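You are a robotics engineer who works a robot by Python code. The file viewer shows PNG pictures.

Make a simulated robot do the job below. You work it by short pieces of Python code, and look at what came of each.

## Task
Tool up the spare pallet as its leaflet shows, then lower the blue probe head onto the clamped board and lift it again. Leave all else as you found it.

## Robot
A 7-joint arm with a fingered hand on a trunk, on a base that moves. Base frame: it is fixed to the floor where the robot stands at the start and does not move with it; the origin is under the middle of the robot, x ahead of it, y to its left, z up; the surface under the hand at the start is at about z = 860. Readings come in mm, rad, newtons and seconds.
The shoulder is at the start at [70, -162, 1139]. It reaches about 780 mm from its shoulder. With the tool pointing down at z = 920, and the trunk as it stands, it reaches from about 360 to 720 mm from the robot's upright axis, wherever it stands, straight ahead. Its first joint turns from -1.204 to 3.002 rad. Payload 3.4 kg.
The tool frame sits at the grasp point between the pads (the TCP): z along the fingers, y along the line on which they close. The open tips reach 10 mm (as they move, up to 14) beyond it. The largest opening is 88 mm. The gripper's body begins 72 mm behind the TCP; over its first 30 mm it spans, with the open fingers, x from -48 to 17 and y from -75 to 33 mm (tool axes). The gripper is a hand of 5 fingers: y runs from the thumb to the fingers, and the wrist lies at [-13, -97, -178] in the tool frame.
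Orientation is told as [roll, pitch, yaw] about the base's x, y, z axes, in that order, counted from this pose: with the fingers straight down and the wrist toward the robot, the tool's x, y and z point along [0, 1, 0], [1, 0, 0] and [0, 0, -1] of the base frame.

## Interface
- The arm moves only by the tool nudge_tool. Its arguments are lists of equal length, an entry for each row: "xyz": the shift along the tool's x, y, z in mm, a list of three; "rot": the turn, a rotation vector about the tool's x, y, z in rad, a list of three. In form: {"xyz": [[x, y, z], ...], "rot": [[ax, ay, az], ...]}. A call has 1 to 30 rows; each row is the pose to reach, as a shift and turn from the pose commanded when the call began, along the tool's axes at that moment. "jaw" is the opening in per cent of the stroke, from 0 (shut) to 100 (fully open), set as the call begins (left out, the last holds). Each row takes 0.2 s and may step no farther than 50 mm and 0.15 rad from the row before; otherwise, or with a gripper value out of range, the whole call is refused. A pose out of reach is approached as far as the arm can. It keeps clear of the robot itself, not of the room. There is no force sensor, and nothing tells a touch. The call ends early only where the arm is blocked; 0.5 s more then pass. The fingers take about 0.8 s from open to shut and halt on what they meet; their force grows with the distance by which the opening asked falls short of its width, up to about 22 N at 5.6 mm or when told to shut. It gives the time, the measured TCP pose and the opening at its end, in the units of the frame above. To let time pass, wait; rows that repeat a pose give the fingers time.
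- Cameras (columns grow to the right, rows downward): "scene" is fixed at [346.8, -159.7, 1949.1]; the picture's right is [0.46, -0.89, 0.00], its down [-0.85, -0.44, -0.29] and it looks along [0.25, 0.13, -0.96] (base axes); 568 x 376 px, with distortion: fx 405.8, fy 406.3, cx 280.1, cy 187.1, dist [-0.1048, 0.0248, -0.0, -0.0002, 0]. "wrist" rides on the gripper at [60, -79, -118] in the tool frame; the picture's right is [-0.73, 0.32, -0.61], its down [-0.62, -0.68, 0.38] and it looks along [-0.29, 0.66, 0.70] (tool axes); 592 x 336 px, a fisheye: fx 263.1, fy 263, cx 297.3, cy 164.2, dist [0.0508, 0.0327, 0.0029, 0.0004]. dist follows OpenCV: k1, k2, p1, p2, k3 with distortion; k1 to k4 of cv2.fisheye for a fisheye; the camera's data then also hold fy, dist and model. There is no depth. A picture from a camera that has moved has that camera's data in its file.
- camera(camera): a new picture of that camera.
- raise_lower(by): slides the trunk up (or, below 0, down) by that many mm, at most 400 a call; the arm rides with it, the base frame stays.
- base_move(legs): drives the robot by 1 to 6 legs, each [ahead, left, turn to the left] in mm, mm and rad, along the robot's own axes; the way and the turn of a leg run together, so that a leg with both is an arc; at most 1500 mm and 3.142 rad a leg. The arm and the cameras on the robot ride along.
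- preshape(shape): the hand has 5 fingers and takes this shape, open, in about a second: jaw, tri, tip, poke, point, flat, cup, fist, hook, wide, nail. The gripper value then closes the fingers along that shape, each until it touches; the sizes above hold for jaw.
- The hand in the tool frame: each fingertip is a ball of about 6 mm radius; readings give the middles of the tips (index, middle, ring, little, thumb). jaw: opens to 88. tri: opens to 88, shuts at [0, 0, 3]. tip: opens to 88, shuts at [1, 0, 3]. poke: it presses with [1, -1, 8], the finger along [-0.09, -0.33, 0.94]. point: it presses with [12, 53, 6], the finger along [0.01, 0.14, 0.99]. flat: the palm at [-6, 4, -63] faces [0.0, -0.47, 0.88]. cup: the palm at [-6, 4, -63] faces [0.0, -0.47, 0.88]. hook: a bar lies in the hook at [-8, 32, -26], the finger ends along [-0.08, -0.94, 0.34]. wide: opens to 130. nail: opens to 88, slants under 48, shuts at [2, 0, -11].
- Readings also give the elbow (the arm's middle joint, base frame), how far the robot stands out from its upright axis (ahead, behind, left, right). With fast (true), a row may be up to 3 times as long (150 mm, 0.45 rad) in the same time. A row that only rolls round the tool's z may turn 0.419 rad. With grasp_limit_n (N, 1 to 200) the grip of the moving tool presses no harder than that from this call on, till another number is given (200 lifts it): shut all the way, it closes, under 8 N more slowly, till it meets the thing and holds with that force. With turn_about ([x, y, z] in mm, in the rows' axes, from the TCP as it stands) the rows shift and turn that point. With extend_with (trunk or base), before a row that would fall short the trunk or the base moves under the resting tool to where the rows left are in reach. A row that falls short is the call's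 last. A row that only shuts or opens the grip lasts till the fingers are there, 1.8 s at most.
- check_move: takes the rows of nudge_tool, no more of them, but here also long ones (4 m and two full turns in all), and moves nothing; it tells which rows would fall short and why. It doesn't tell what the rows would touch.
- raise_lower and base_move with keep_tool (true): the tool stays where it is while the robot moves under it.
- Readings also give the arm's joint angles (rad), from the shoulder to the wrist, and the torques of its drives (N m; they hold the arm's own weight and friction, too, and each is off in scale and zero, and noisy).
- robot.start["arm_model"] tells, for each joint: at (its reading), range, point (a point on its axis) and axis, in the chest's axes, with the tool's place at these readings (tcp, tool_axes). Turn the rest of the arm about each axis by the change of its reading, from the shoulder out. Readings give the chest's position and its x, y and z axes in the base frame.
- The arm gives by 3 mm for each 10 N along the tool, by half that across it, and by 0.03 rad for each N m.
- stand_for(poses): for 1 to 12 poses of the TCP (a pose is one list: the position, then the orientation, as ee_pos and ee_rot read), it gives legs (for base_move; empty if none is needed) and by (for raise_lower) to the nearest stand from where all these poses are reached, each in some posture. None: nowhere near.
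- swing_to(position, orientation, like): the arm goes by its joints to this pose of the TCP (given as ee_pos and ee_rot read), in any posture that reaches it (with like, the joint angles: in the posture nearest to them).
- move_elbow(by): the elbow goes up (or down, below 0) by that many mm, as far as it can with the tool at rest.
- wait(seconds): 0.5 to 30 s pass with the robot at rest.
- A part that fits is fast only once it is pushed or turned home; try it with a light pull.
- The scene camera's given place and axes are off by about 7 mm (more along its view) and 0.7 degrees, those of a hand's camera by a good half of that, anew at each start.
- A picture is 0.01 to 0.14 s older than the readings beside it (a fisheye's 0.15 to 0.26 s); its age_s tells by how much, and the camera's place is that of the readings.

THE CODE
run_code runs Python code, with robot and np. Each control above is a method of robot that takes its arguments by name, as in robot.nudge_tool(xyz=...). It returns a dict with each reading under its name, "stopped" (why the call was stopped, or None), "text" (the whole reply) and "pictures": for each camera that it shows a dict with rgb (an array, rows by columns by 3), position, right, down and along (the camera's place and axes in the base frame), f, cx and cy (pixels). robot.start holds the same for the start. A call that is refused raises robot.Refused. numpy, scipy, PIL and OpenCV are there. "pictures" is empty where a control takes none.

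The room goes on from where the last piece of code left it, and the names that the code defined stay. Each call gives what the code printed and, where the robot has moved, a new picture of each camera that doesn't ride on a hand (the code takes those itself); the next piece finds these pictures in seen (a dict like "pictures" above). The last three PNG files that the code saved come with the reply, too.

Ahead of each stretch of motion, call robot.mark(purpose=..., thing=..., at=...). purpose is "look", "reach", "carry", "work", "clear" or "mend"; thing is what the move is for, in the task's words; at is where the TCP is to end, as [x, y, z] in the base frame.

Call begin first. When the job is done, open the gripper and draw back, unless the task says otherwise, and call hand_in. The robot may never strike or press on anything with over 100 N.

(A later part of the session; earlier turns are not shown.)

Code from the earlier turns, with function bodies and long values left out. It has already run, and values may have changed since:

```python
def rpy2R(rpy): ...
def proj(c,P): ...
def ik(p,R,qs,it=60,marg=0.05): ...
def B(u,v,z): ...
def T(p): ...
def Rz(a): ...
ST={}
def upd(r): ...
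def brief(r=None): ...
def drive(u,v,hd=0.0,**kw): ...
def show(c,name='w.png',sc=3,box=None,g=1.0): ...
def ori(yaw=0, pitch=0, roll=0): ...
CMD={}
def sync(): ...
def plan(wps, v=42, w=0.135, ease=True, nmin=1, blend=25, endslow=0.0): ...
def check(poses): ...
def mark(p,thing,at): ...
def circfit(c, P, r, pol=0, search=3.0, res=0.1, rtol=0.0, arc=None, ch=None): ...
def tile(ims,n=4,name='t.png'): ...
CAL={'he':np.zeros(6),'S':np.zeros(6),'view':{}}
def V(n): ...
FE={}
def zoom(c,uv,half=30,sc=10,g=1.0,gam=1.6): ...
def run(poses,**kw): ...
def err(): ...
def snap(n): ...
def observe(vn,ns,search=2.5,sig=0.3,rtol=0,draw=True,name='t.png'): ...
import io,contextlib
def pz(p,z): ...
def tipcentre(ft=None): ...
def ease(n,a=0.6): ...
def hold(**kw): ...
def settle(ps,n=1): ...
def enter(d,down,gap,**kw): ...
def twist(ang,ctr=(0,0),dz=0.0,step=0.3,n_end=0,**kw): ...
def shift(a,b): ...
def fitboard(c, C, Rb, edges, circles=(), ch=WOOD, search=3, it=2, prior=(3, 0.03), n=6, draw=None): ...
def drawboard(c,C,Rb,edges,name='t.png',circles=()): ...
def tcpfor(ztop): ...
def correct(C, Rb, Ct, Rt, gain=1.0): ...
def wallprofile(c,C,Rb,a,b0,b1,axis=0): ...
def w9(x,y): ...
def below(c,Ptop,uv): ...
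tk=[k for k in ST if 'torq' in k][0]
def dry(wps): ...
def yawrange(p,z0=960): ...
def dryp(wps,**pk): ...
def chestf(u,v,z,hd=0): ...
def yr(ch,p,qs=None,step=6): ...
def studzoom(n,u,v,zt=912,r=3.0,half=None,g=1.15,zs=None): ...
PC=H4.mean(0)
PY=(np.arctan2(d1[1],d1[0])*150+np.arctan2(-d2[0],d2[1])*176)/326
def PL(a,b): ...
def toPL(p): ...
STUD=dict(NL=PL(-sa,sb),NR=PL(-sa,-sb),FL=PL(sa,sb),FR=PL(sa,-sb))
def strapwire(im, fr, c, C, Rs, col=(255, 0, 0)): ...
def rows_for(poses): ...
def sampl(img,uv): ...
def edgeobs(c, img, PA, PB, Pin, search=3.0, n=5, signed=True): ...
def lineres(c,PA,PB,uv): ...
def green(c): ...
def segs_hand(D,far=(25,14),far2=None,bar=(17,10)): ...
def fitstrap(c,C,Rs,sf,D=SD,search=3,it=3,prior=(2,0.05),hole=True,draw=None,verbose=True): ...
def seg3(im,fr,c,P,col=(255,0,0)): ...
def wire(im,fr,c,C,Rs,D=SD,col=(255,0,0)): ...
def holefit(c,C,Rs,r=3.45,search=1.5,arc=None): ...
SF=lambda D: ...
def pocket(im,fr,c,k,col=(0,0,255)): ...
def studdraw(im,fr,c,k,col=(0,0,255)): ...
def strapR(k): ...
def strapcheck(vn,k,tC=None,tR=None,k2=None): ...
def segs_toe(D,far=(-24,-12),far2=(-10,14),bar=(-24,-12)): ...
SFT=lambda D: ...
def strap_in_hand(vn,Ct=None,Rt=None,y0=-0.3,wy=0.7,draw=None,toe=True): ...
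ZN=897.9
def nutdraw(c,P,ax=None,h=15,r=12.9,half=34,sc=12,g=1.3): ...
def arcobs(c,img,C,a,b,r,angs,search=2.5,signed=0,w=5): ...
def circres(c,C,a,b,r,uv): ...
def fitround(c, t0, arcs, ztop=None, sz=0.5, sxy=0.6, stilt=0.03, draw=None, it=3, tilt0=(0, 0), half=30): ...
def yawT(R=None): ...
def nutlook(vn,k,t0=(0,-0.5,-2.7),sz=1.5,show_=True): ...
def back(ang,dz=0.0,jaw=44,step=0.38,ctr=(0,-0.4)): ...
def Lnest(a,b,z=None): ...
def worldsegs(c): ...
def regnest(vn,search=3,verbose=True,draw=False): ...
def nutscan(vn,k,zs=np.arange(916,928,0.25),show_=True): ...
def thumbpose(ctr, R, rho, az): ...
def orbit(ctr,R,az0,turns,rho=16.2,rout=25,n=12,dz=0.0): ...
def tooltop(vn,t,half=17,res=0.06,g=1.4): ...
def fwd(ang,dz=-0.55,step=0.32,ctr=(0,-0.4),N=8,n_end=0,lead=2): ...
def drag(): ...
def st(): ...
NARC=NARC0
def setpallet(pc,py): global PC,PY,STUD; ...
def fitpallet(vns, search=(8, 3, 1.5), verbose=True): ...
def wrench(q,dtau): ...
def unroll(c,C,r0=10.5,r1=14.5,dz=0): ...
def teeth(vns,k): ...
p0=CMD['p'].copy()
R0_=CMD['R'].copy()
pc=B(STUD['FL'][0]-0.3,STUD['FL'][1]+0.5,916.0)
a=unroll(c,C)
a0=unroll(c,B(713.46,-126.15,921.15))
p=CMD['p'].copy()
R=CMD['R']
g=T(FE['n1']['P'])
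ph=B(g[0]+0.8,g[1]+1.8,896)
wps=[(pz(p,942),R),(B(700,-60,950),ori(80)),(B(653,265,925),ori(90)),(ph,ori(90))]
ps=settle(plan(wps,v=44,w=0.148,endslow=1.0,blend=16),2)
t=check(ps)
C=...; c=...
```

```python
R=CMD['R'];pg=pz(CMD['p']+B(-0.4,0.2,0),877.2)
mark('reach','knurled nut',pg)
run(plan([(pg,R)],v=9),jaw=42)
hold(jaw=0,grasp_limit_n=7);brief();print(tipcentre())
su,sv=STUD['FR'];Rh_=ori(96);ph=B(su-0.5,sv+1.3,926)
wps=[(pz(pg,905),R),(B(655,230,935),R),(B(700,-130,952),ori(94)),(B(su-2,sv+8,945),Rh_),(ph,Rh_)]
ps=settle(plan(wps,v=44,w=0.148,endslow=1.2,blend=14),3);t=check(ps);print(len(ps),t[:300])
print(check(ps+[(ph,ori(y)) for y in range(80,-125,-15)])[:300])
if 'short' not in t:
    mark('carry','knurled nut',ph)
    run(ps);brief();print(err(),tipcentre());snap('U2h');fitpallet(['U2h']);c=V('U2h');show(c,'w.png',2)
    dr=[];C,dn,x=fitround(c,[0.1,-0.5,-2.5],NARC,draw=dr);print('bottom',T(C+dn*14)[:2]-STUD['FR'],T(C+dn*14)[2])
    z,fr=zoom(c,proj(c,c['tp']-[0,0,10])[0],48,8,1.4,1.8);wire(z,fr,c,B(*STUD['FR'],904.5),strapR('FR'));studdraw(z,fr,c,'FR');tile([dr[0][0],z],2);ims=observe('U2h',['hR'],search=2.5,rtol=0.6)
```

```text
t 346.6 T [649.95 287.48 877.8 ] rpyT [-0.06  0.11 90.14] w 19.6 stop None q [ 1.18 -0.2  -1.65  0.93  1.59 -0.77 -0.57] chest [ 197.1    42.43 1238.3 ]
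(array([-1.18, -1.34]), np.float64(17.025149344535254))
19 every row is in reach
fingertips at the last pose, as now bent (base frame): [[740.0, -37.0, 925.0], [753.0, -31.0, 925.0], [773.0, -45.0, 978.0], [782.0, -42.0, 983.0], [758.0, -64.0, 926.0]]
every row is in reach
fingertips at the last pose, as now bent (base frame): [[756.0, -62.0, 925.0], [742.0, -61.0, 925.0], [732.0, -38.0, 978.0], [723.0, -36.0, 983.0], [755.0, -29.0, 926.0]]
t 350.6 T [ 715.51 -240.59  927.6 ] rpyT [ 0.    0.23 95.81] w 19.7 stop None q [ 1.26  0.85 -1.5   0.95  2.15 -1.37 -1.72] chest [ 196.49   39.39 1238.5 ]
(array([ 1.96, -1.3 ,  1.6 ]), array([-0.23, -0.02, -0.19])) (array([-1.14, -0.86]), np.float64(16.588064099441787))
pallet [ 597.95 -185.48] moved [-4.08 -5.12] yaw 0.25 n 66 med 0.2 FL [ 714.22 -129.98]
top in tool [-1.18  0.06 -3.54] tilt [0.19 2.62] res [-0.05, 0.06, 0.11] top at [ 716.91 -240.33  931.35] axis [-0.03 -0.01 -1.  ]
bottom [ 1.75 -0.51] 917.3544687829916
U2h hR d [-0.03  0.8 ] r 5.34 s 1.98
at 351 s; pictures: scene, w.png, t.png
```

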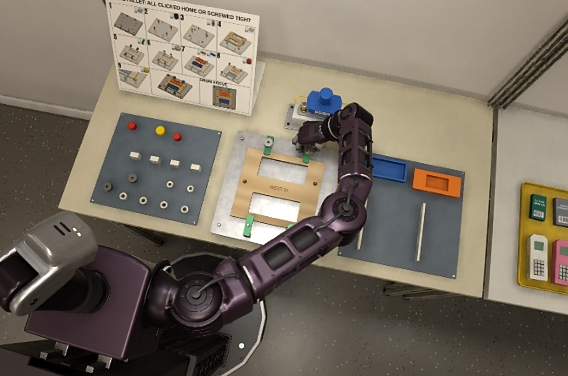

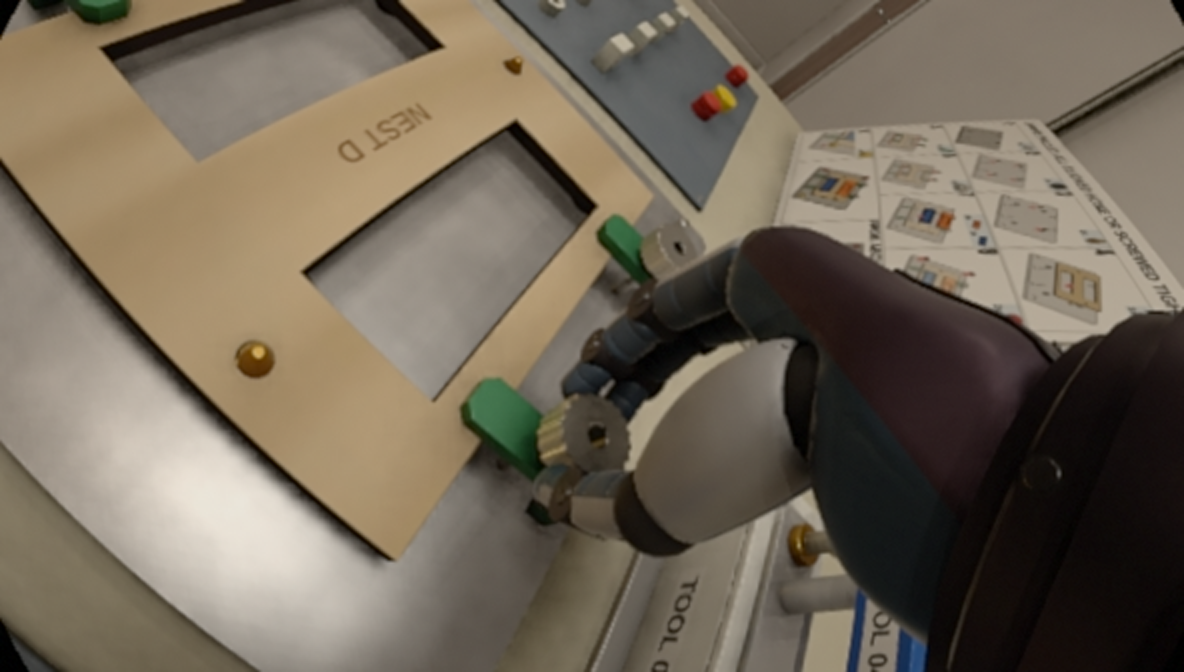

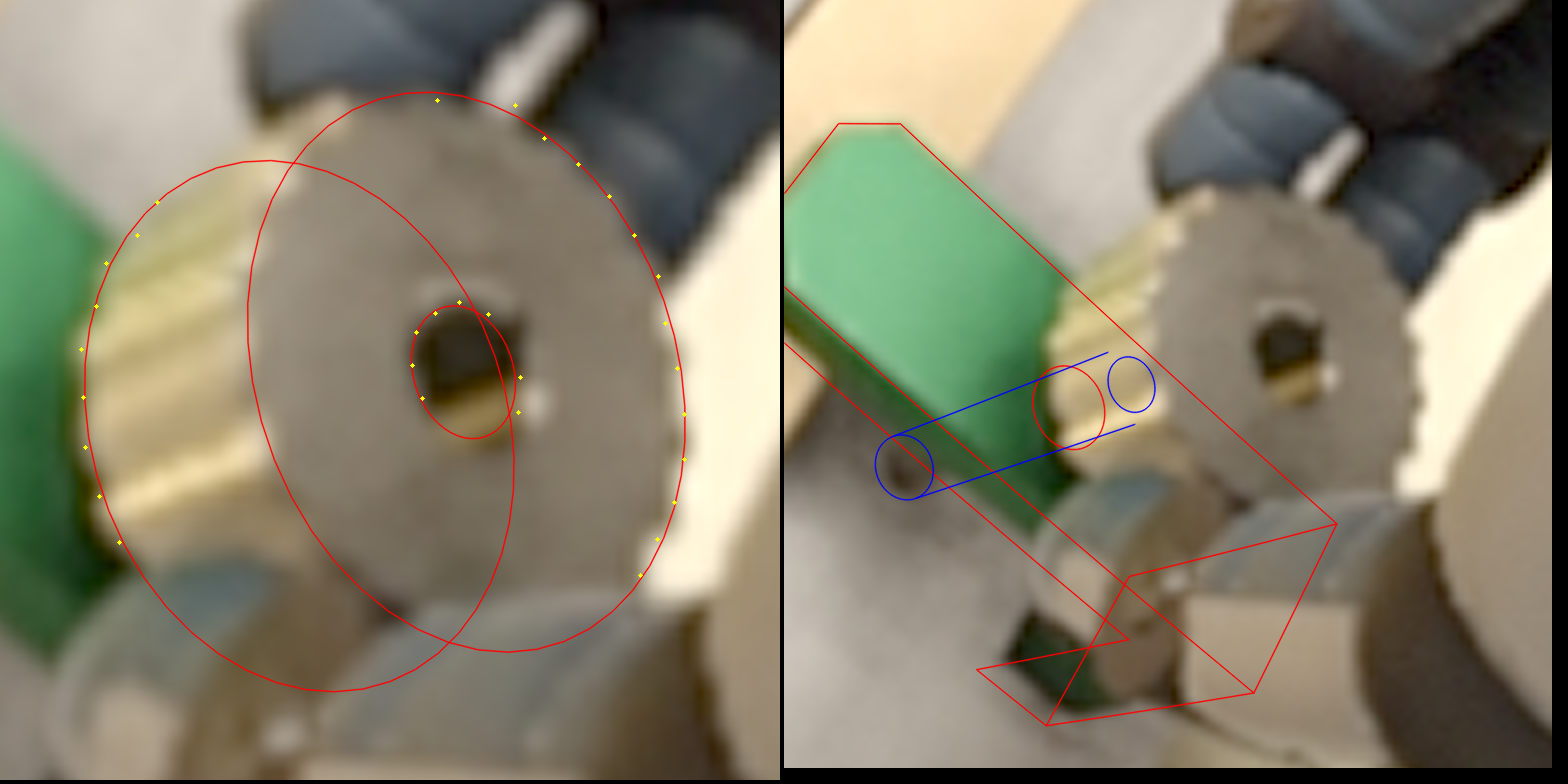

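```python
def Lnest(a,b,z=None): return B(*PL(a,b-0.7),ZN if z is None else z)
setpallet(PC+[0,0.7],PY)
mark('carry','knurled nut',CMD['p']-[0,0,9])
enter(B(-2.0,1.5,0),8.5,4);hold();brief();print(err(),tipcentre());snap('U2i');regnest('U2i');C,x=nutscan('U2i','FR')
```

```text
t 352.2 T [ 711.37 -238.65  919.4 ] rpyT [-0.11  0.23 95.81] w 19.9 stop None q [ 1.28  0.85 -1.56  0.96  2.19 -1.34 -1.73] chest [ 195.83   40.39 1236.1 ]
(array([-0.18, -0.86,  1.9 ]), array([-0.22, -0.14, -0.19])) (array([-1.14, -0.86]), np.float64(16.588064099441787))
reg U2i [ 1.93  0.21  1.14  4.34 -8.98 -1.82] n 61 med 0.16
U2i scan z 926.0 side 0.0 top in tool [-1.13 -0.12 -4.74] tilt [1.88 2.55] res [-0.08, -0.01, 0.07] top at [ 715.03 -238.92  925.8 ] axis [-0.03 -0.04 -1.  ]
off [0.34 0.36] top z 925.8 on axis 926.35
at 352 s; pictures: scene, t.png
```

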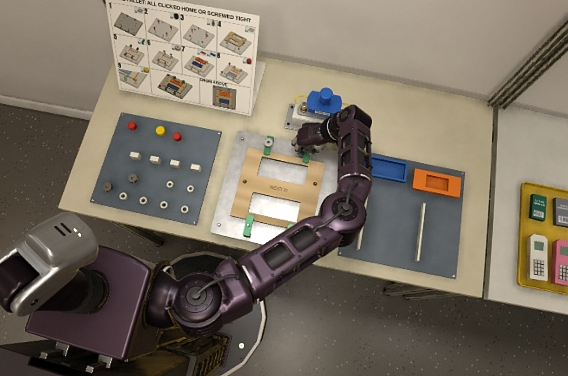

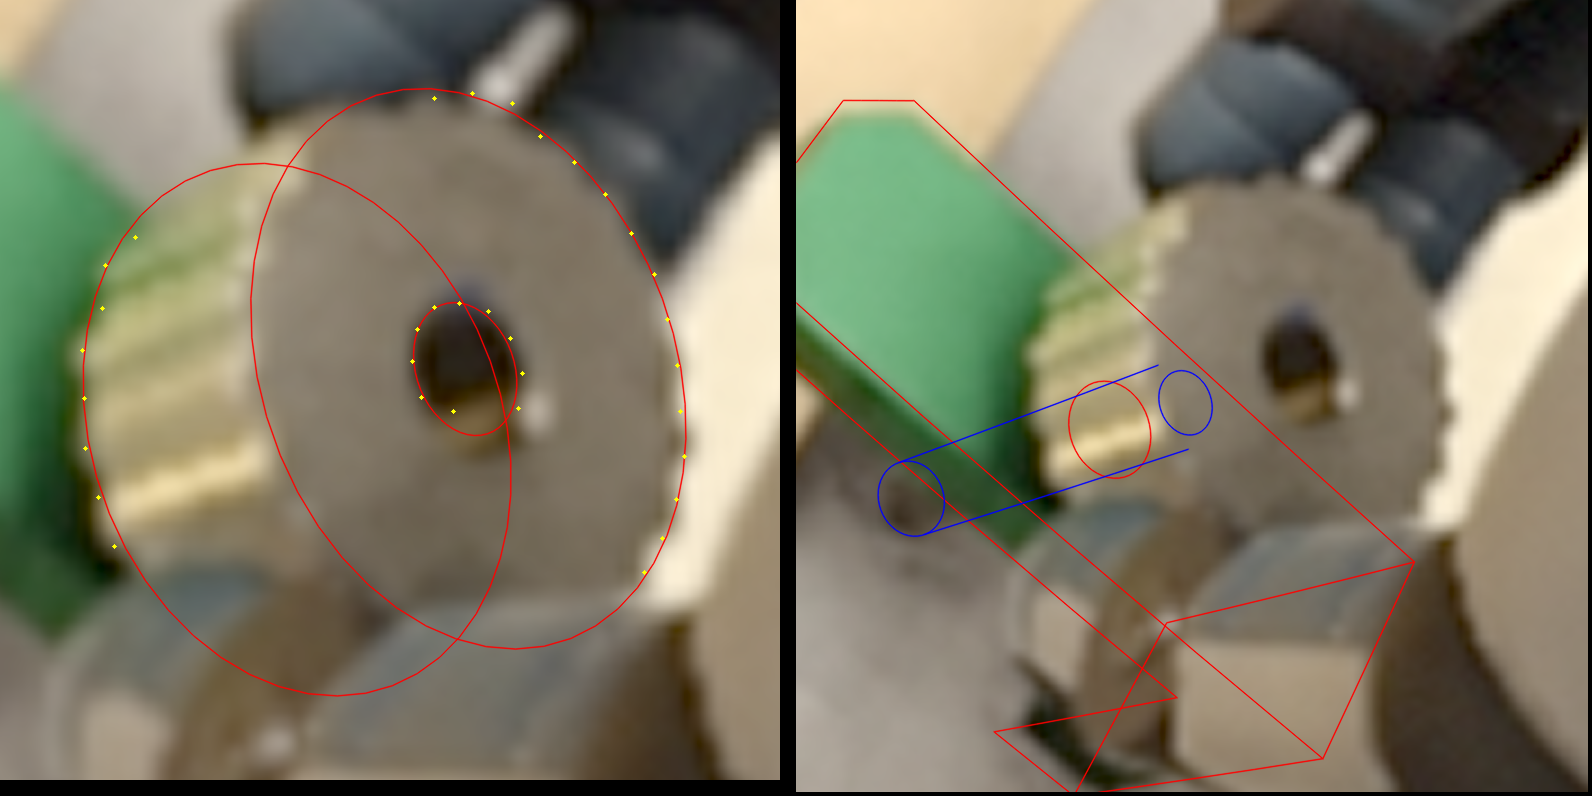

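```python
def sweep(ang,to=None,dz=0.0,step=0.34,ctr=(0,-0.4),lead=0,n_end=0,**kw):
    # roll by ang (+ = clockwise from above) about the tool point ctr, which ends over 'to' (base xy) and dz higher
    n=int(np.ceil(abs(ang)/step+0.9));s=np.r_[np.zeros(lead),ease(n),np.ones(n_end)]
    cpt=np.array([ctr[0],ctr[1],0.]);p0,Rc=CMD['p'].copy(),CMD['R'].copy();c0=p0+Rc@cpt
    d=np.array([0,0,dz],float)
    if to is not None: d[:2]=(to-c0)[:2]
    dt=Rc.T@d
    r=upd(robot.nudge_tool(xyz=[[float(v) for v in dt*x] for x in s],rot=[[0,0,float(ang*x)] for x in s],turn_about=cpt.tolist(),**kw))
    Rn=Rc@Rz(ang);CMD['R']=Rn;CMD['p']=c0+d-Rn@cpt
    if r['stopped'] or 'out of reach' in r['text']: print('STOPPED/SHORT',r['text']);sync();raise RuntimeError('stopped')
def offc():
    f=np.array(ST['fingertips']);return round(float(f[0,1]-f[1,1]),1)
def st(): print('t',ST['t'],'yaw',round(yawT(rpy2R(ST['ee_rot'])),1),'z',ST['ee_pos'][2],'err',err()[0],'w',ST['width'],'drag',drag(),'skew',offc(),'tq',ST[tk][4:])
def stuck(): return drag()>3.2 or abs(offc())>4.5
cF=B(STUD['FR'][0]-0.8,STUD['FR'][1]+1.4,0);A=np.radians(196)
mark('work','knurled nut',CMD['p']-[0,0,3])
sweep(A,dz=-0.6,step=0.3,ctr=(-1.3,-0.3));st();tot=196
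for i in range(4):
    sweep(-A,to=cF,dz=0.6 if i==0 else 0,step=0.36,lead=1,jaw=40,grasp_limit_n=20)
    sweep(A,dz=-0.55,step=0.32,lead=2,jaw=0,grasp_limit_n=8,n_end=2 if i==3 else 0);st();tot+=196
    if stuck(): break
print(tot);snap('U2a');regnest('U2a');C,x=nutscan('U2a','FR');show(V('U2a'),'w.png',2)
```

```text
t 355.4 yaw -100.1 z 918.8 err [-0.32 -1.24  1.9 ] w 19.5 drag -1.4 skew -0.8 tq [0.13, 0.17, -0.08]
t 363.5 yaw -100.3 z 918.5 err [-0.54 -3.68  1.55] w 20.0 drag 1.0 skew 1.7 tq [-0.77, 0.23, 0.1]
t 371.5 yaw -100.2 z 918.1 err [-0.27 -2.3   1.7 ] w 20.5 drag 0.3 skew 0.5 tq [-0.5, 0.18, 0.08]
t 379.7 yaw -99.9 z 917.1 err [-1.6  -3.4   1.25] w 19.4 drag -0.1 skew 0.2 tq [-1.0, 0.47, 0.18]
t 387.6 yaw -100.0 z 916.1 err [-1.96 -1.64  0.8 ] w 19.3 drag -1.3 skew -1.0 tq [-0.55, 0.18, 0.02]
980
reg U2a [-1.45 -0.26 -3.5   0.3  -1.5   0.15] n 5 med 0.11
U2a scan z 923.0 side -1.5 top in tool [ 0.37 -1.06 -6.11] tilt [2.02 1.8 ] res [-0.11, -0.1, 0.06] top at [ 711.05 -239.64  919.25] axis [ 0.04  0.03 -1.  ]
off [-3.64 -0.36] top z 919.25 on axis 922.64
at 388 s; pictures: scene, t.png, w.png
```

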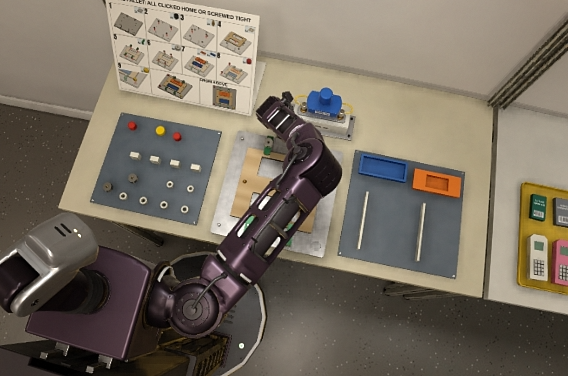

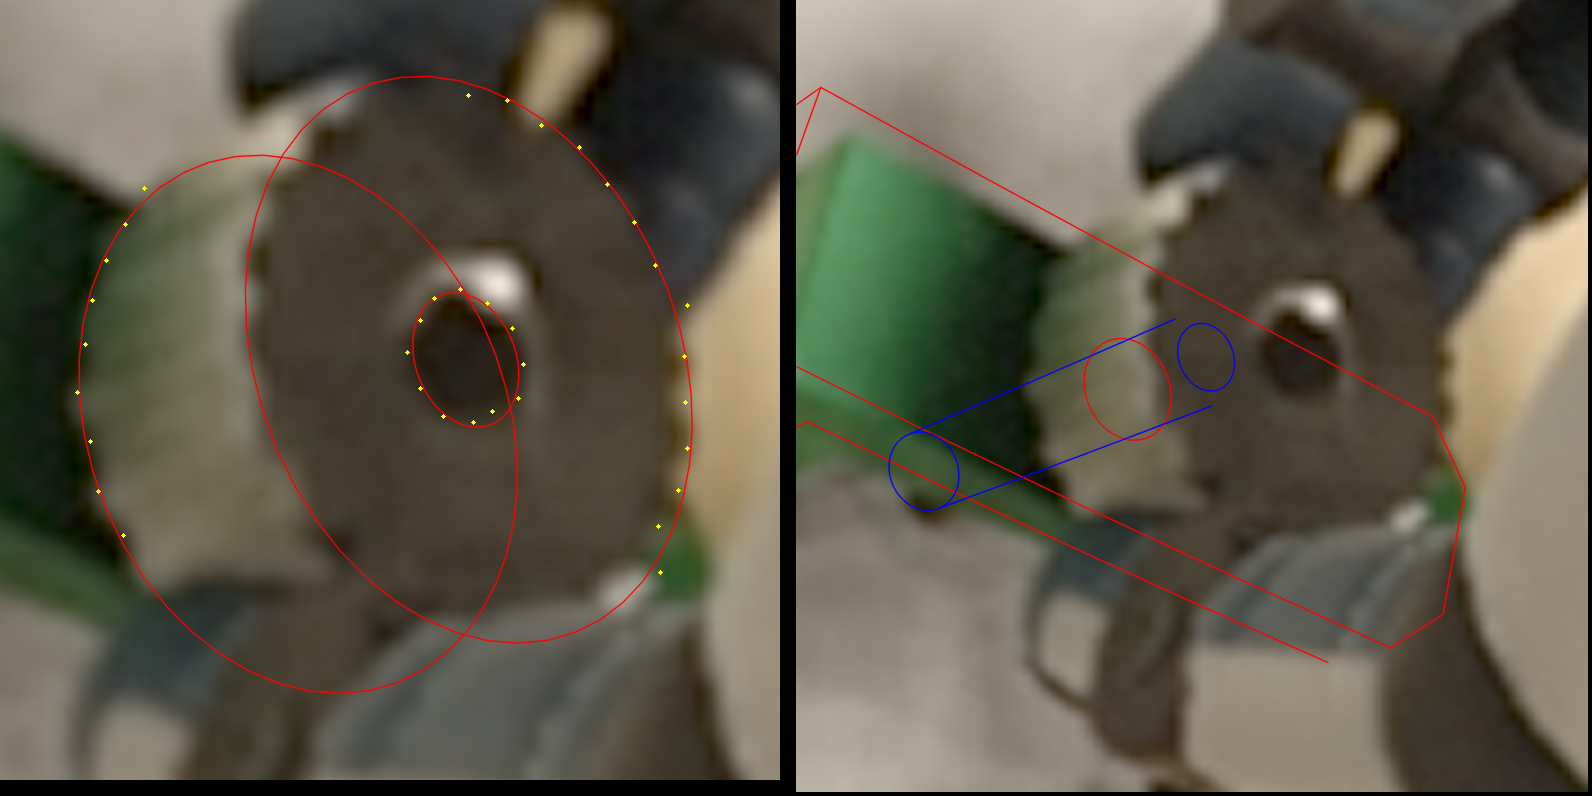

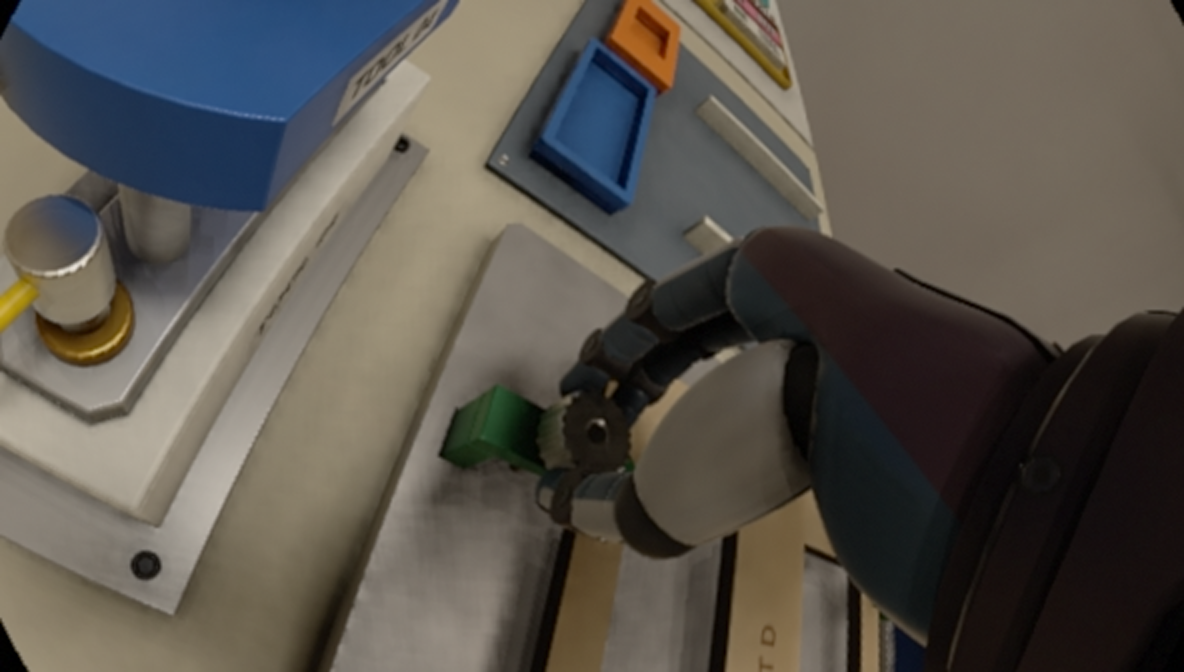

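```python
CAL['view'].pop('U2a',None);c=V('U2a');Cn=c['tp']+c['tR']@x[:3];print(T(Cn),T(cF))
cF=pz(Cn,0)+B(-0.3,1.4,0)
mark('work','knurled nut',CMD['p'])
sweep(-A,to=cF,step=0.36,lead=1,n_end=2,jaw=40,grasp_limit_n=20);st();snap('U2b');fitpallet(['U2b']);C,x=nutscan('U2b','FR')
```

```text
[ 712.52 -239.76  922.75] [ 713.89 -237.88    0.  ]
t 391.9 yaw 96.0 z 916.5 err [ 0.23 -1.07  1.2 ] w 34.7 drag 0.4 skew -1.0 tq [0.32, -0.02, 0.01]
pallet [ 594.93 -184.69] moved [-7.11 -4.33] yaw 0.4 n 61 med 0.19 FL [ 711.04 -128.87]
U2b scan z 923.25 side -0.5 top in tool [-1.    0.08 -5.17] tilt [1.94 2.94] res [-0.08, -0.04, 0.07] top at [ 712.63 -238.66  922.8 ] axis [-0.04 -0.03 -1.  ]
off [0.82 0.21] top z 922.8 on axis 923.48
at 392 s; pictures: scene, t.png
```

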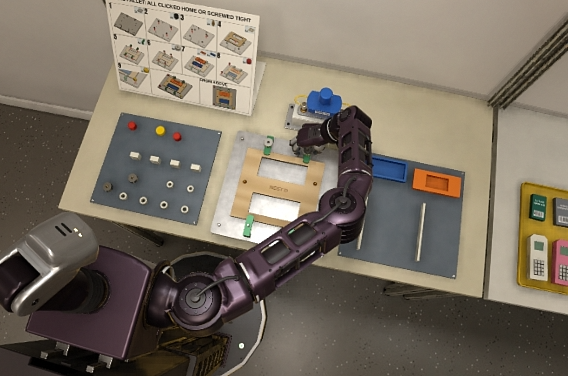

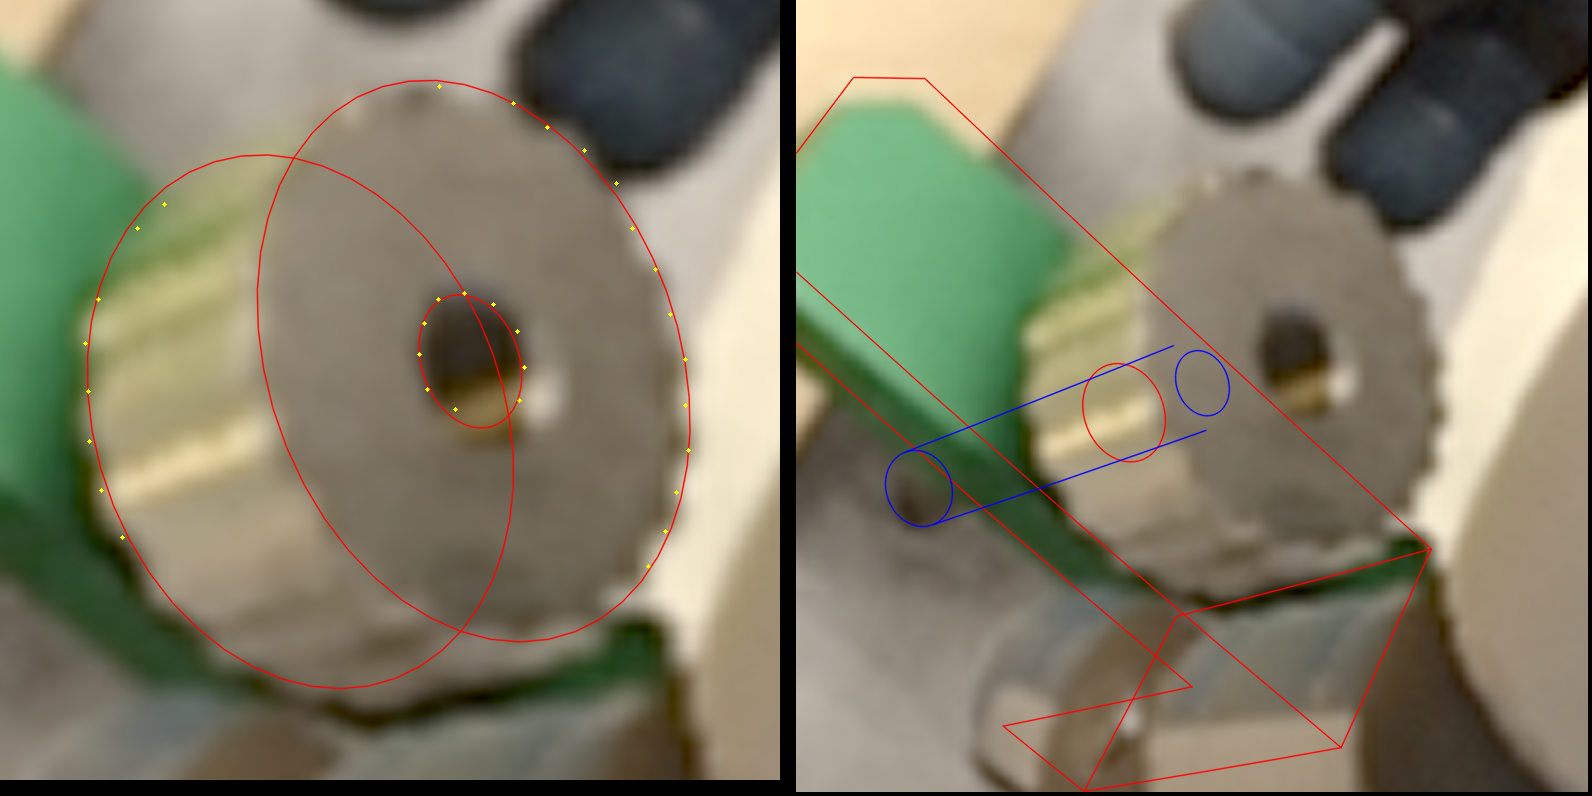

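```python
cF=B(712.6-0.4,-238.7+1.3,0)
mark('work','knurled nut',CMD['p']-[0,0,1.5])
def tighten_run(segs,A,cF,tot,N=8):
    # segs: list of strokes, each a list of angles (deg) that add up to A
    for j,sg in enumerate(segs):
        if j: sweep(-A,to=cF,step=0.36,lead=1,jaw=40,grasp_limit_n=20)
        for i,a in enumerate(sg):
            kw=dict(lead=2,jaw=0,grasp_limit_n=N) if i==0 else {}
            sweep(np.radians(a),to=cF,dz=-a/400,step=0.32 if a>100 else 0.28,**kw);tot+=a;print(tot,end=' ');st()
            if stuck() or drag()>2.4: return tot,True
    return tot,False
tot,s_=tighten_run([[196],[130,66],[66,65,65]],A,cF,tot)
upd(robot.wait(seconds=0.5)) if False else None
snap('U2c');c=V('U2c');z,fr=zoom(c,proj(c,c['tp'])[0],48,9,1.4,1.8);tile([z],1)
```

```text
1176 t 396.1 yaw -99.7 z 917.3 err [ 2.06 -3.47  2.49] w 16.7 drag -1.4 skew -2.0 tq [0.67, -0.17, -0.12]
1306 t 403.7 yaw -33.9 z 916.7 err [3.15 1.13 2.21] w 15.6 drag -1.9 skew -4.3 tq [0.82, -1.55, -0.32]
1372 t 405.3 yaw -100.2 z 915.3 err [ 4.13 -4.24  0.98] w 15.4 drag -1.4 skew -4.3 tq [2.59, -0.96, -0.46]
1438 t 412.2 yaw 30.3 z 916.3 err [-0.87  2.4   2.14] w 17.2 drag -2.5 skew -4.4 tq [-0.83, -0.13, -0.28]
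1503 t 413.6 yaw -34.7 z 918.0 err [4.42 1.63 4.01] w 15.5 drag 0.2 skew -5.1 tq [0.63, -1.41, -0.28]
at 414 s; pictures: scene, t.png
```

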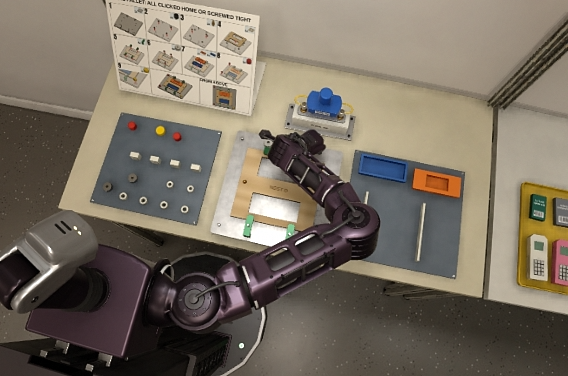

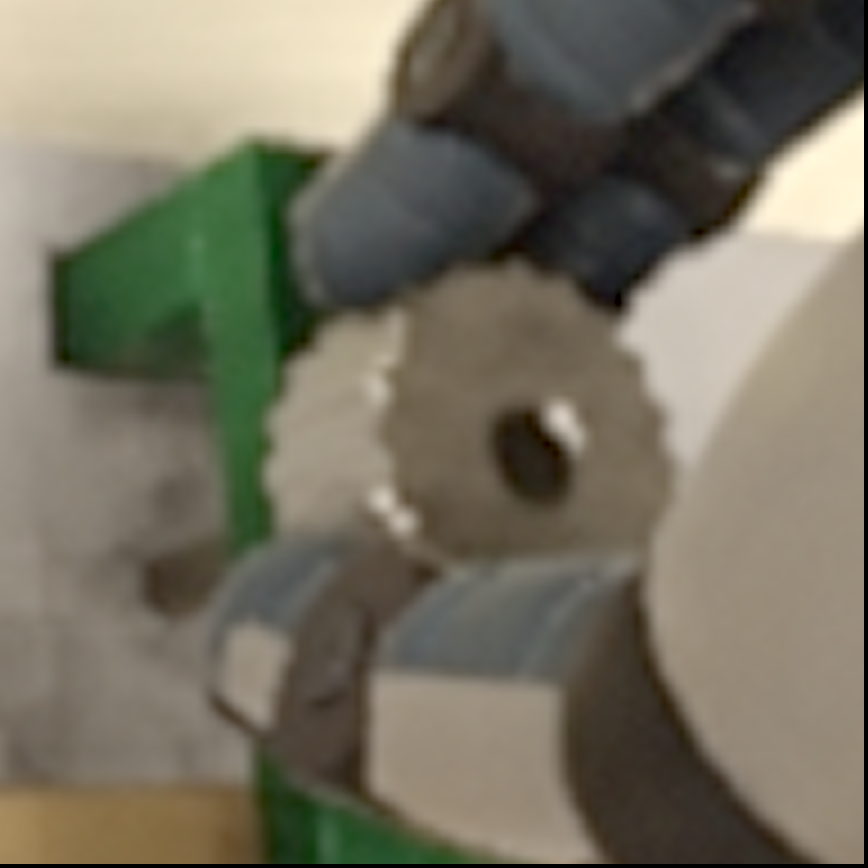

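```python
fitpallet(['U2c']);c=V('U2c');C,x=nutscan('U2c','FR',show_=False)
cF=pz(C,0)+B(-0.4,1.3,0)
mark('mend','knurled nut',CMD['p'])
sweep(np.radians(yawT()-96),to=cF,dz=0.5,step=0.33,lead=2,n_end=2,jaw=48,grasp_limit_n=20);st();snap('U2d');fitpallet(['U2d']);C,x=nutscan('U2d','FR');show(V('U2d'),'w.png',2)
```

```text
pallet [ 598.89 -182.52] moved [-3.15 -2.16] yaw -1.69 n 11 med 0.4 FL [ 716.96 -130.98]
U2c scan z 922.75 side 1.0 top in tool [-5.78  1.49 -2.79] tilt [1.32 2.16] res [-0.12, -0.04, 0.14] top at [ 714.66 -241.22  922.19] axis [ 0.01  0.05 -1.  ]
off [ 0.95 -0.29] top z 922.19 on axis 922.76
t 417.3 yaw 95.9 z 915.7 err [ 1.19 -1.45  1.21] w 42.9 drag 0.3 skew -0.3 tq [0.37, -0.01, 0.04]
pallet [ 593.68 -179.55] moved [-8.36  0.81] yaw 1.87 n 60 med 0.17 FL [ 708.32 -120.77]
U2d scan z 922.25 side -1.0 top in tool [ 0.51  9.94 -5.88] tilt [0.68 2.73] res [-0.09, -0.03, 0.1] top at [ 713.19 -230.74  921.72] axis [-0.04 -0.01 -1.  ]
off [ 1.27 -0.02] top z 921.72 on axis 922.33
at 417 s; pictures: scene, t.png, w.png
```

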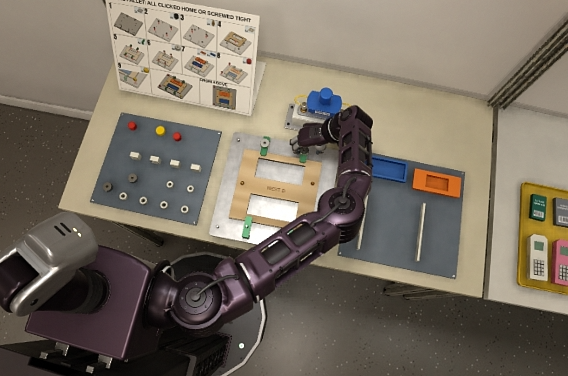

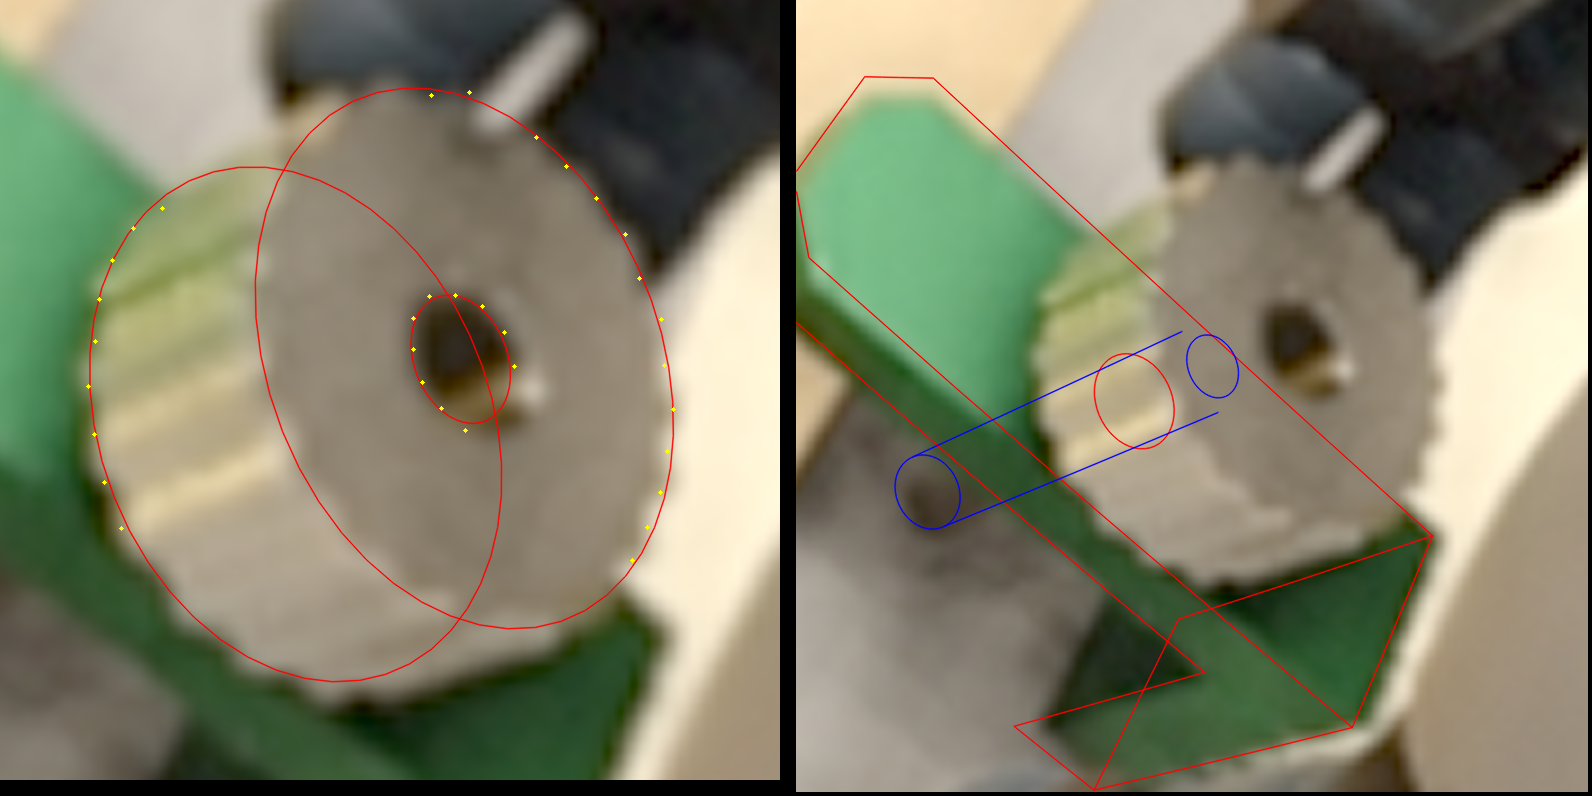

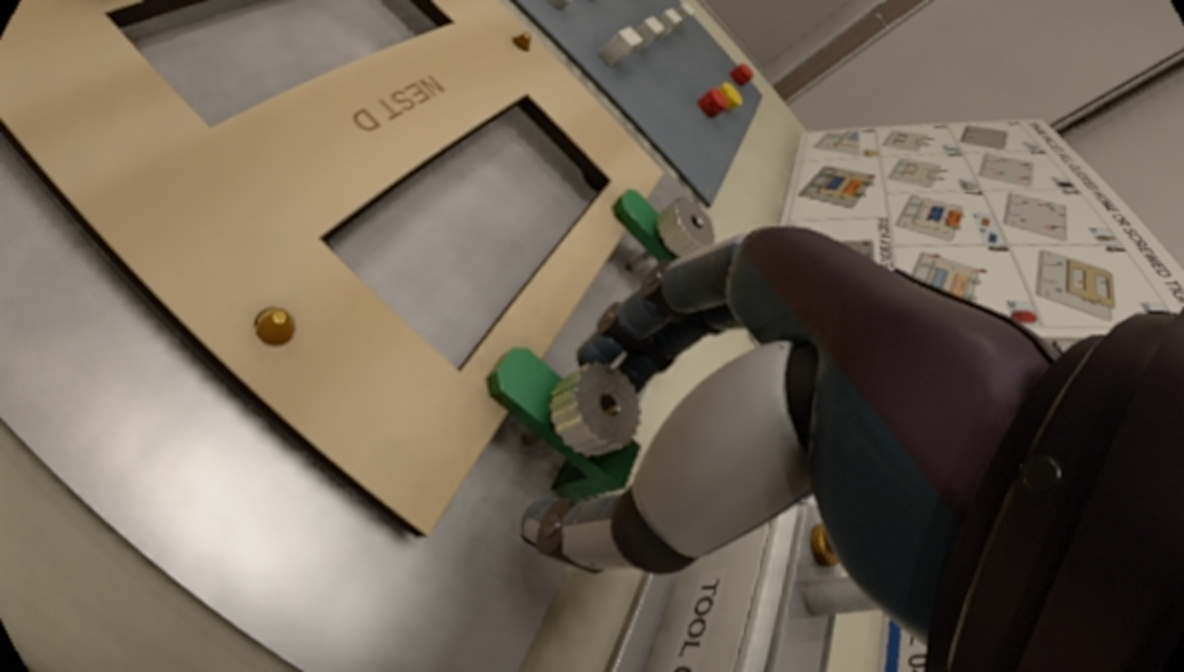

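```python
def recentre(x,z,N,want=(-0.2,-0.6),n=4):
    p=pz(CMD['p']+CMD['R']@np.array([x[0]-want[0],x[1]-want[1],0]),z);R=CMD['R'];d=np.linalg.norm(p-CMD['p'])
    if d>2.5: run(plan([(p,R)],v=7))
    run([(p,R)]*n,jaw=0,grasp_limit_n=N)
mark('work','knurled nut',CMD['p']+CMD['R']@np.array([0.7,10.5,0]))
recentre(x,914.0,13);st();snap('U2e');names=['U2d','U2e']
for i in range(4):
    sweep(np.radians(27),step=0.14,ctr=(-0.4,-0.6),n_end=2);st();n='U2f%d'%i;snap(n);names.append(n)
    if drag()>2.5 or abs(offc())>3.5: break
teeth(names,'FR')
```

```text
t 420.3 yaw 95.9 z 914.7 err [ 0.19 -1.07  0.7 ] w 19.0 drag 0.5 skew 1.1 tq [0.57, -0.15, 0.02]
t 421.8 yaw 69.0 z 915.0 err [-0.31 -1.16  1.  ] w 18.8 drag 1.9 skew -0.3 tq [0.53, 0.31, 0.03]
t 423.4 yaw 42.2 z 915.0 err [-0.4  -1.02  1.  ] w 18.8 drag -3.0 skew 0.5 tq [-0.08, 0.57, 0.07]
t 425.0 yaw 15.3 z 915.3 err [-0.98 -0.37  1.3 ] w 18.8 drag 0.8 skew -2.5 tq [-0.78, -0.17, -0.01]
t 426.4 yaw -11.8 z 916.3 err [-0.61 -1.07  2.3 ] w 18.1 drag 2.8 skew -1.2 tq [-0.82, -0.27, 0.07]
U2d nut in tool [ 0.51 10.   -5.85] off [1.21 0.04] z 921.7
U2e nut in tool [ 0.1   0.2  -6.33] off [1.19 0.01] z 921.5
U2f0 nut in tool [-0.41 -0.49 -6.79] off [ 1.33 -0.87] z 922.2
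U2f1 nut in tool [-0.9  -0.44 -5.55] off [ 2.15 -0.37] z 920.3
U2f2 nut in tool [-1.86 -0.5  -6.25] off [ 1.03 -0.82] z 921.9
U2f3 nut in tool [-0.68 -0.91 -6.15] off [ 0.7  -1.27] z 921.5
at 426 s; pictures: scene, t.png
```

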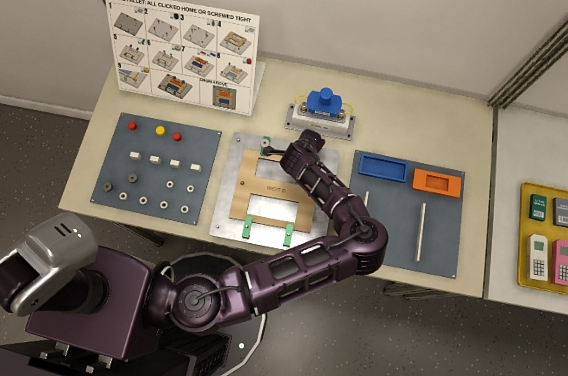

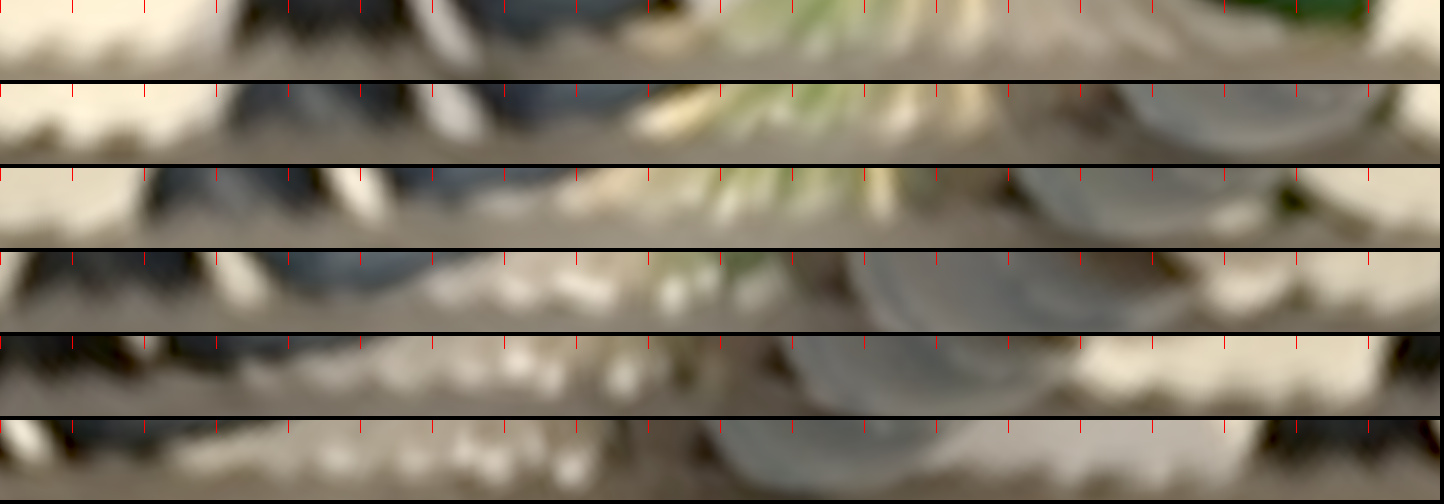

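```python
mark('work','knurled nut',CMD['p'])
sweep(np.radians(18),step=0.14,ctr=(-0.6,-0.6),n_end=2);st();snap('U2g')
sweep(np.radians(9),step=0.14,ctr=(-0.6,-0.6),n_end=3);st();snap('U2g2')
def teeth(vns,k,guess=None):
    o=[]
    for vn in vns:
        with contextlib.redirect_stdout(io.StringIO()):
            CAL['view'].pop(vn,None);c=V(vn);best=None
            C,dn,x=fitround(c,guess if guess is not None else [-0.7,-0.6,-6.2],NARC,sz=0.7,sxy=1.0);guess=x[:3]
        print(vn,'nut in tool',x[:3],'at',T(C));o.append(unroll(c,C))
    tile(o,1)
teeth(['U2f2','U2f3','U2g','U2g2'],'FR')
```

```text
t 427.7 yaw -29.9 z 916.3 err [-1.58 -1.74  2.3 ] w 18.4 drag 2.7 skew 1.2 tq [-0.69, 0.46, 0.29]
t 429.1 yaw -39.0 z 916.1 err [-1.9  -1.94  2.1 ] w 18.2 drag 4.0 skew 1.2 tq [-0.71, 0.66, 0.33]
U2f2 nut in tool [-2.01 -0.23 -5.84] at [ 712.53 -232.    921.2 ]
U2f3 nut in tool [-1.09 -0.34 -5.33] at [ 711.95 -232.02  921.83]
U2g nut in tool [ 0.38 -0.28 -5.1 ] at [ 712.3  -230.93  920.58]
U2g2 nut in tool [ 0.65 -0.12 -4.9 ] at [ 711.52 -231.48  921.07]
at 429 s; pictures: scene, t.png
```

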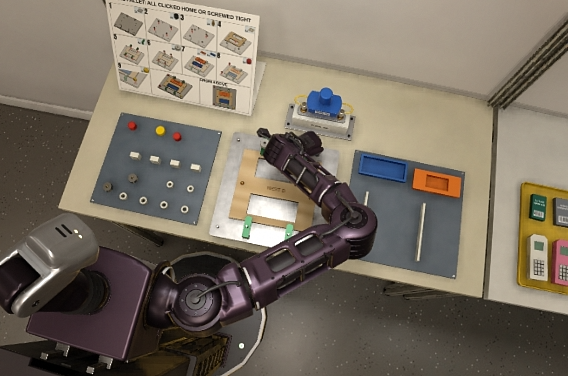

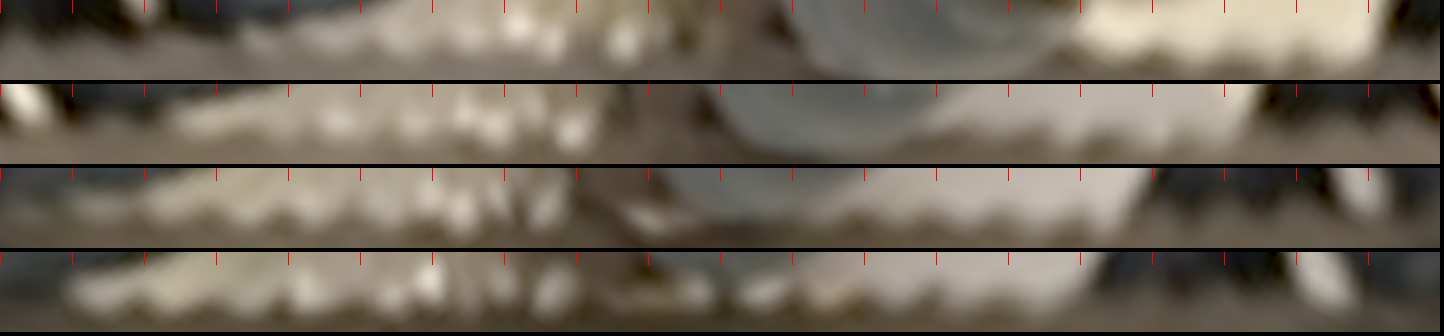

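```python
print(STUD)
qs0=np.array([1.62,1.32,-2.09,1.94,2.11,-0.82,-1.31])
def yr2(ch,p,y0=90,step=8):
    C,Rc=ch;out=[];trav=0
    q,ok=ik(Rc.T@(p-C),Rc.T@ori(y0),qs0)
    if not ok: return None
    for sg in(-1,1):
        qq=q.copy();y=y0
        while abs(y)<280:
            q2,ok=ik(Rc.T@(p-C),Rc.T@ori(y+sg*step),qq,it=40)
            if not ok or np.abs(q2-qq).max()>0.5: break
            qq=q2;y+=sg*step
        out.append(y)
    return out
PT4=dict(n2=(500,285,880),n3=(541,223,880),NL=(476,-128,918),NR=(480,-238,918))
for st_ in[(122,107,1240),(122,107,1320),(80,60,1240),(80,60,1320),(60,107,1280),(40,20,1280),(110,40,1340),(150,60,1380)]:
    print(st_,{k:yr2(chestf(*st_),B(*p)) for k,p in PT4.items()})
```

```text
{'NL': array([ 475.45, -128.39]), 'NR': array([ 479.04, -238.33]), 'FL': array([ 708.32, -120.77]), 'FR': array([ 711.92, -230.71])}
(122, 107, 1240) {'n2': [2, 162], 'n3': [90, 162], 'NL': [-6, 226], 'NR': [-46, 146]}
(122, 107, 1320) {'n2': [-6, 90], 'n3': [90, 146], 'NL': [58, 250], 'NR': [42, 194]}
(80, 60, 1240) {'n2': [82, 130], 'n3': [82, 130], 'NL': [-22, 234], 'NR': [-38, 154]}
(80, 60, 1320) {'n2': [82, 114], 'n3': [82, 114], 'NL': [66, 234], 'NR': [42, 194]}
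(60, 107, 1280) {'n2': [82, 130], 'n3': [74, 130], 'NL': [50, 210], 'NR': [34, 122]}
(40, 20, 1280) {'n2': None, 'n3': [66, 90], 'NL': [66, 218], 'NR': [50, 146]}
(110, 40, 1340) {'n2': [90, 106], 'n3': [82, 114], 'NL': [74, 258], 'NR': [50, 218]}
(150, 60, 1380) {'n2': [90, 122], 'n3': [90, 130], 'NL': [18, 266], 'NR': [2, 226]}
at 429 s; pictures: none, as the robot has not moved
```

```python
p=CMD['p'].copy();R=CMD['R']
g=T(FE['n3']['P']);ph=B(g[0]+0.6,g[1]+1.4,896)
mark('clear','knurled nut',pz(p,950))
run([(p,R),(pz(p,915),R)],jaw=48,grasp_limit_n=20)
run(plan([(pz(p,942),R),(B(700,-200,955),ori(0))],v=30,w=0.148,blend=12));e0=np.array(ST['ee_pos'])-CMD['p']
mark('reach','knurled nut',ph)
drive(118,105);sync();CMD['p']=CMD['p']-np.array([0,0,1.3]);brief()
wps=[(B(580,30,950),ori(65)),(B(545,205,925),ori(125)),(ph,ori(130))]
ps=settle(plan(wps,v=44,w=0.148,endslow=1.0,blend=16),2);t=check(ps);print(len(ps),t[:300])
if 'short' not in t:
    run(ps);brief();print(err());snap('U3');c=V('U3');show(c,'w.png',2)
    P,r_,s=circfit(c,pz(FE['n3']['P'],880.6),12.8,0,3.5);print(T(P),c['tR'].T@(P-c['tp']),s)
    dr=[];C,dn,x=fitround(c,c['tR'].T@(P-c['tp']),NARC,draw=dr,sz=0.3,sxy=1.5,stilt=0.01);tile([dr[0][0]],1)
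    for k in('NR','NL'):
        ph2=B(*STUD[k],920);w0=[(pz(CMD['p'],945),CMD['R']),(pz(ph2,945),ori(140))]
        for y1 in(150,166,182):
            print(k,y1,dry(w0+[(ph2,ori(y1))]+[(ph2,ori(y)) for y in range(y1-10,-100,-10)])[:140])
```

```text
t 434.7 T [ 618.85 -138.08  956.6 ] rpyT [-0.23 -0.23  0.13] w 42.9 stop None q [ 1.55  1.11 -1.92  1.98  0.77 -0.91  1.21] chest [ 114.74  104.05 1237.  ]
20 every row is in reach
fingertips at the last pose, as now bent (base frame): [[440.0, 366.0, 894.0], [448.0, 379.0, 894.0], [483.0, 371.0, 944.0], [490.0, 379.0, 949.0], [489.0, 341.0, 895.0]]
t 438.9 T [541.92 225.84 896.4 ] rpyT [  0.11  -0.34 129.67] w 43.1 stop None q [ 1.32  0.09 -1.76  1.18  2.08 -1.08 -1.39] chest [ 116.24  105.41 1236.3 ]
(array([0.69, 2.56, 0.4 ]), array([ 0.19,  0.31, -0.33]))
[541.61 223.72 880.6 ] [ 1.83 -1.06 16.45] 1.0863497
top in tool [ 2.15 -0.86 16.42] tilt [0.26 0.49] res [-0.08, 0.1, 0.13] top at [541.24 223.67 880.63] axis [-0.01 -0.01 -1.  ]
NR 150 would fall short: row 25, 26, 27 (row 25: joint 3, 6 at its end (1 is at the shoulder); short by 2.0 mm and 0.175 rad; another posture of th
NR 166 would fall short: row 26, 27, 28, 29 (row 26: joint 3, 6 at its end (1 is at the shoulder); short by 1.0 mm and 0.087 rad; another posture o
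Traceback (most recent call last):
  File "code170", line 17, in <module>
    print(k,y1,dry(w0+[(ph2,ori(y1))]+[(ph2,ori(y)) for y in range(y1-10,-100,-10)])[:140])
               ~~~^^^^^^^^^^^^^^^^^^^^^^^^^^^^^^^^^^^^^^^^^^^^^^^^^^^^^^^^^^^^^^^^^^
  File "code102", line 2, in dry
    xyz,rot=rows_for(wps);return robot.check_move(xyz=xyz,rot=rot)['text']
                                 ~~~~~~~~~~~~~~~~^^^^^^^^^^^^^^^^^
Refused: xyz must be a list of 1 to 30 entries
at 439 s; pictures: scene, w.png, t.png
```

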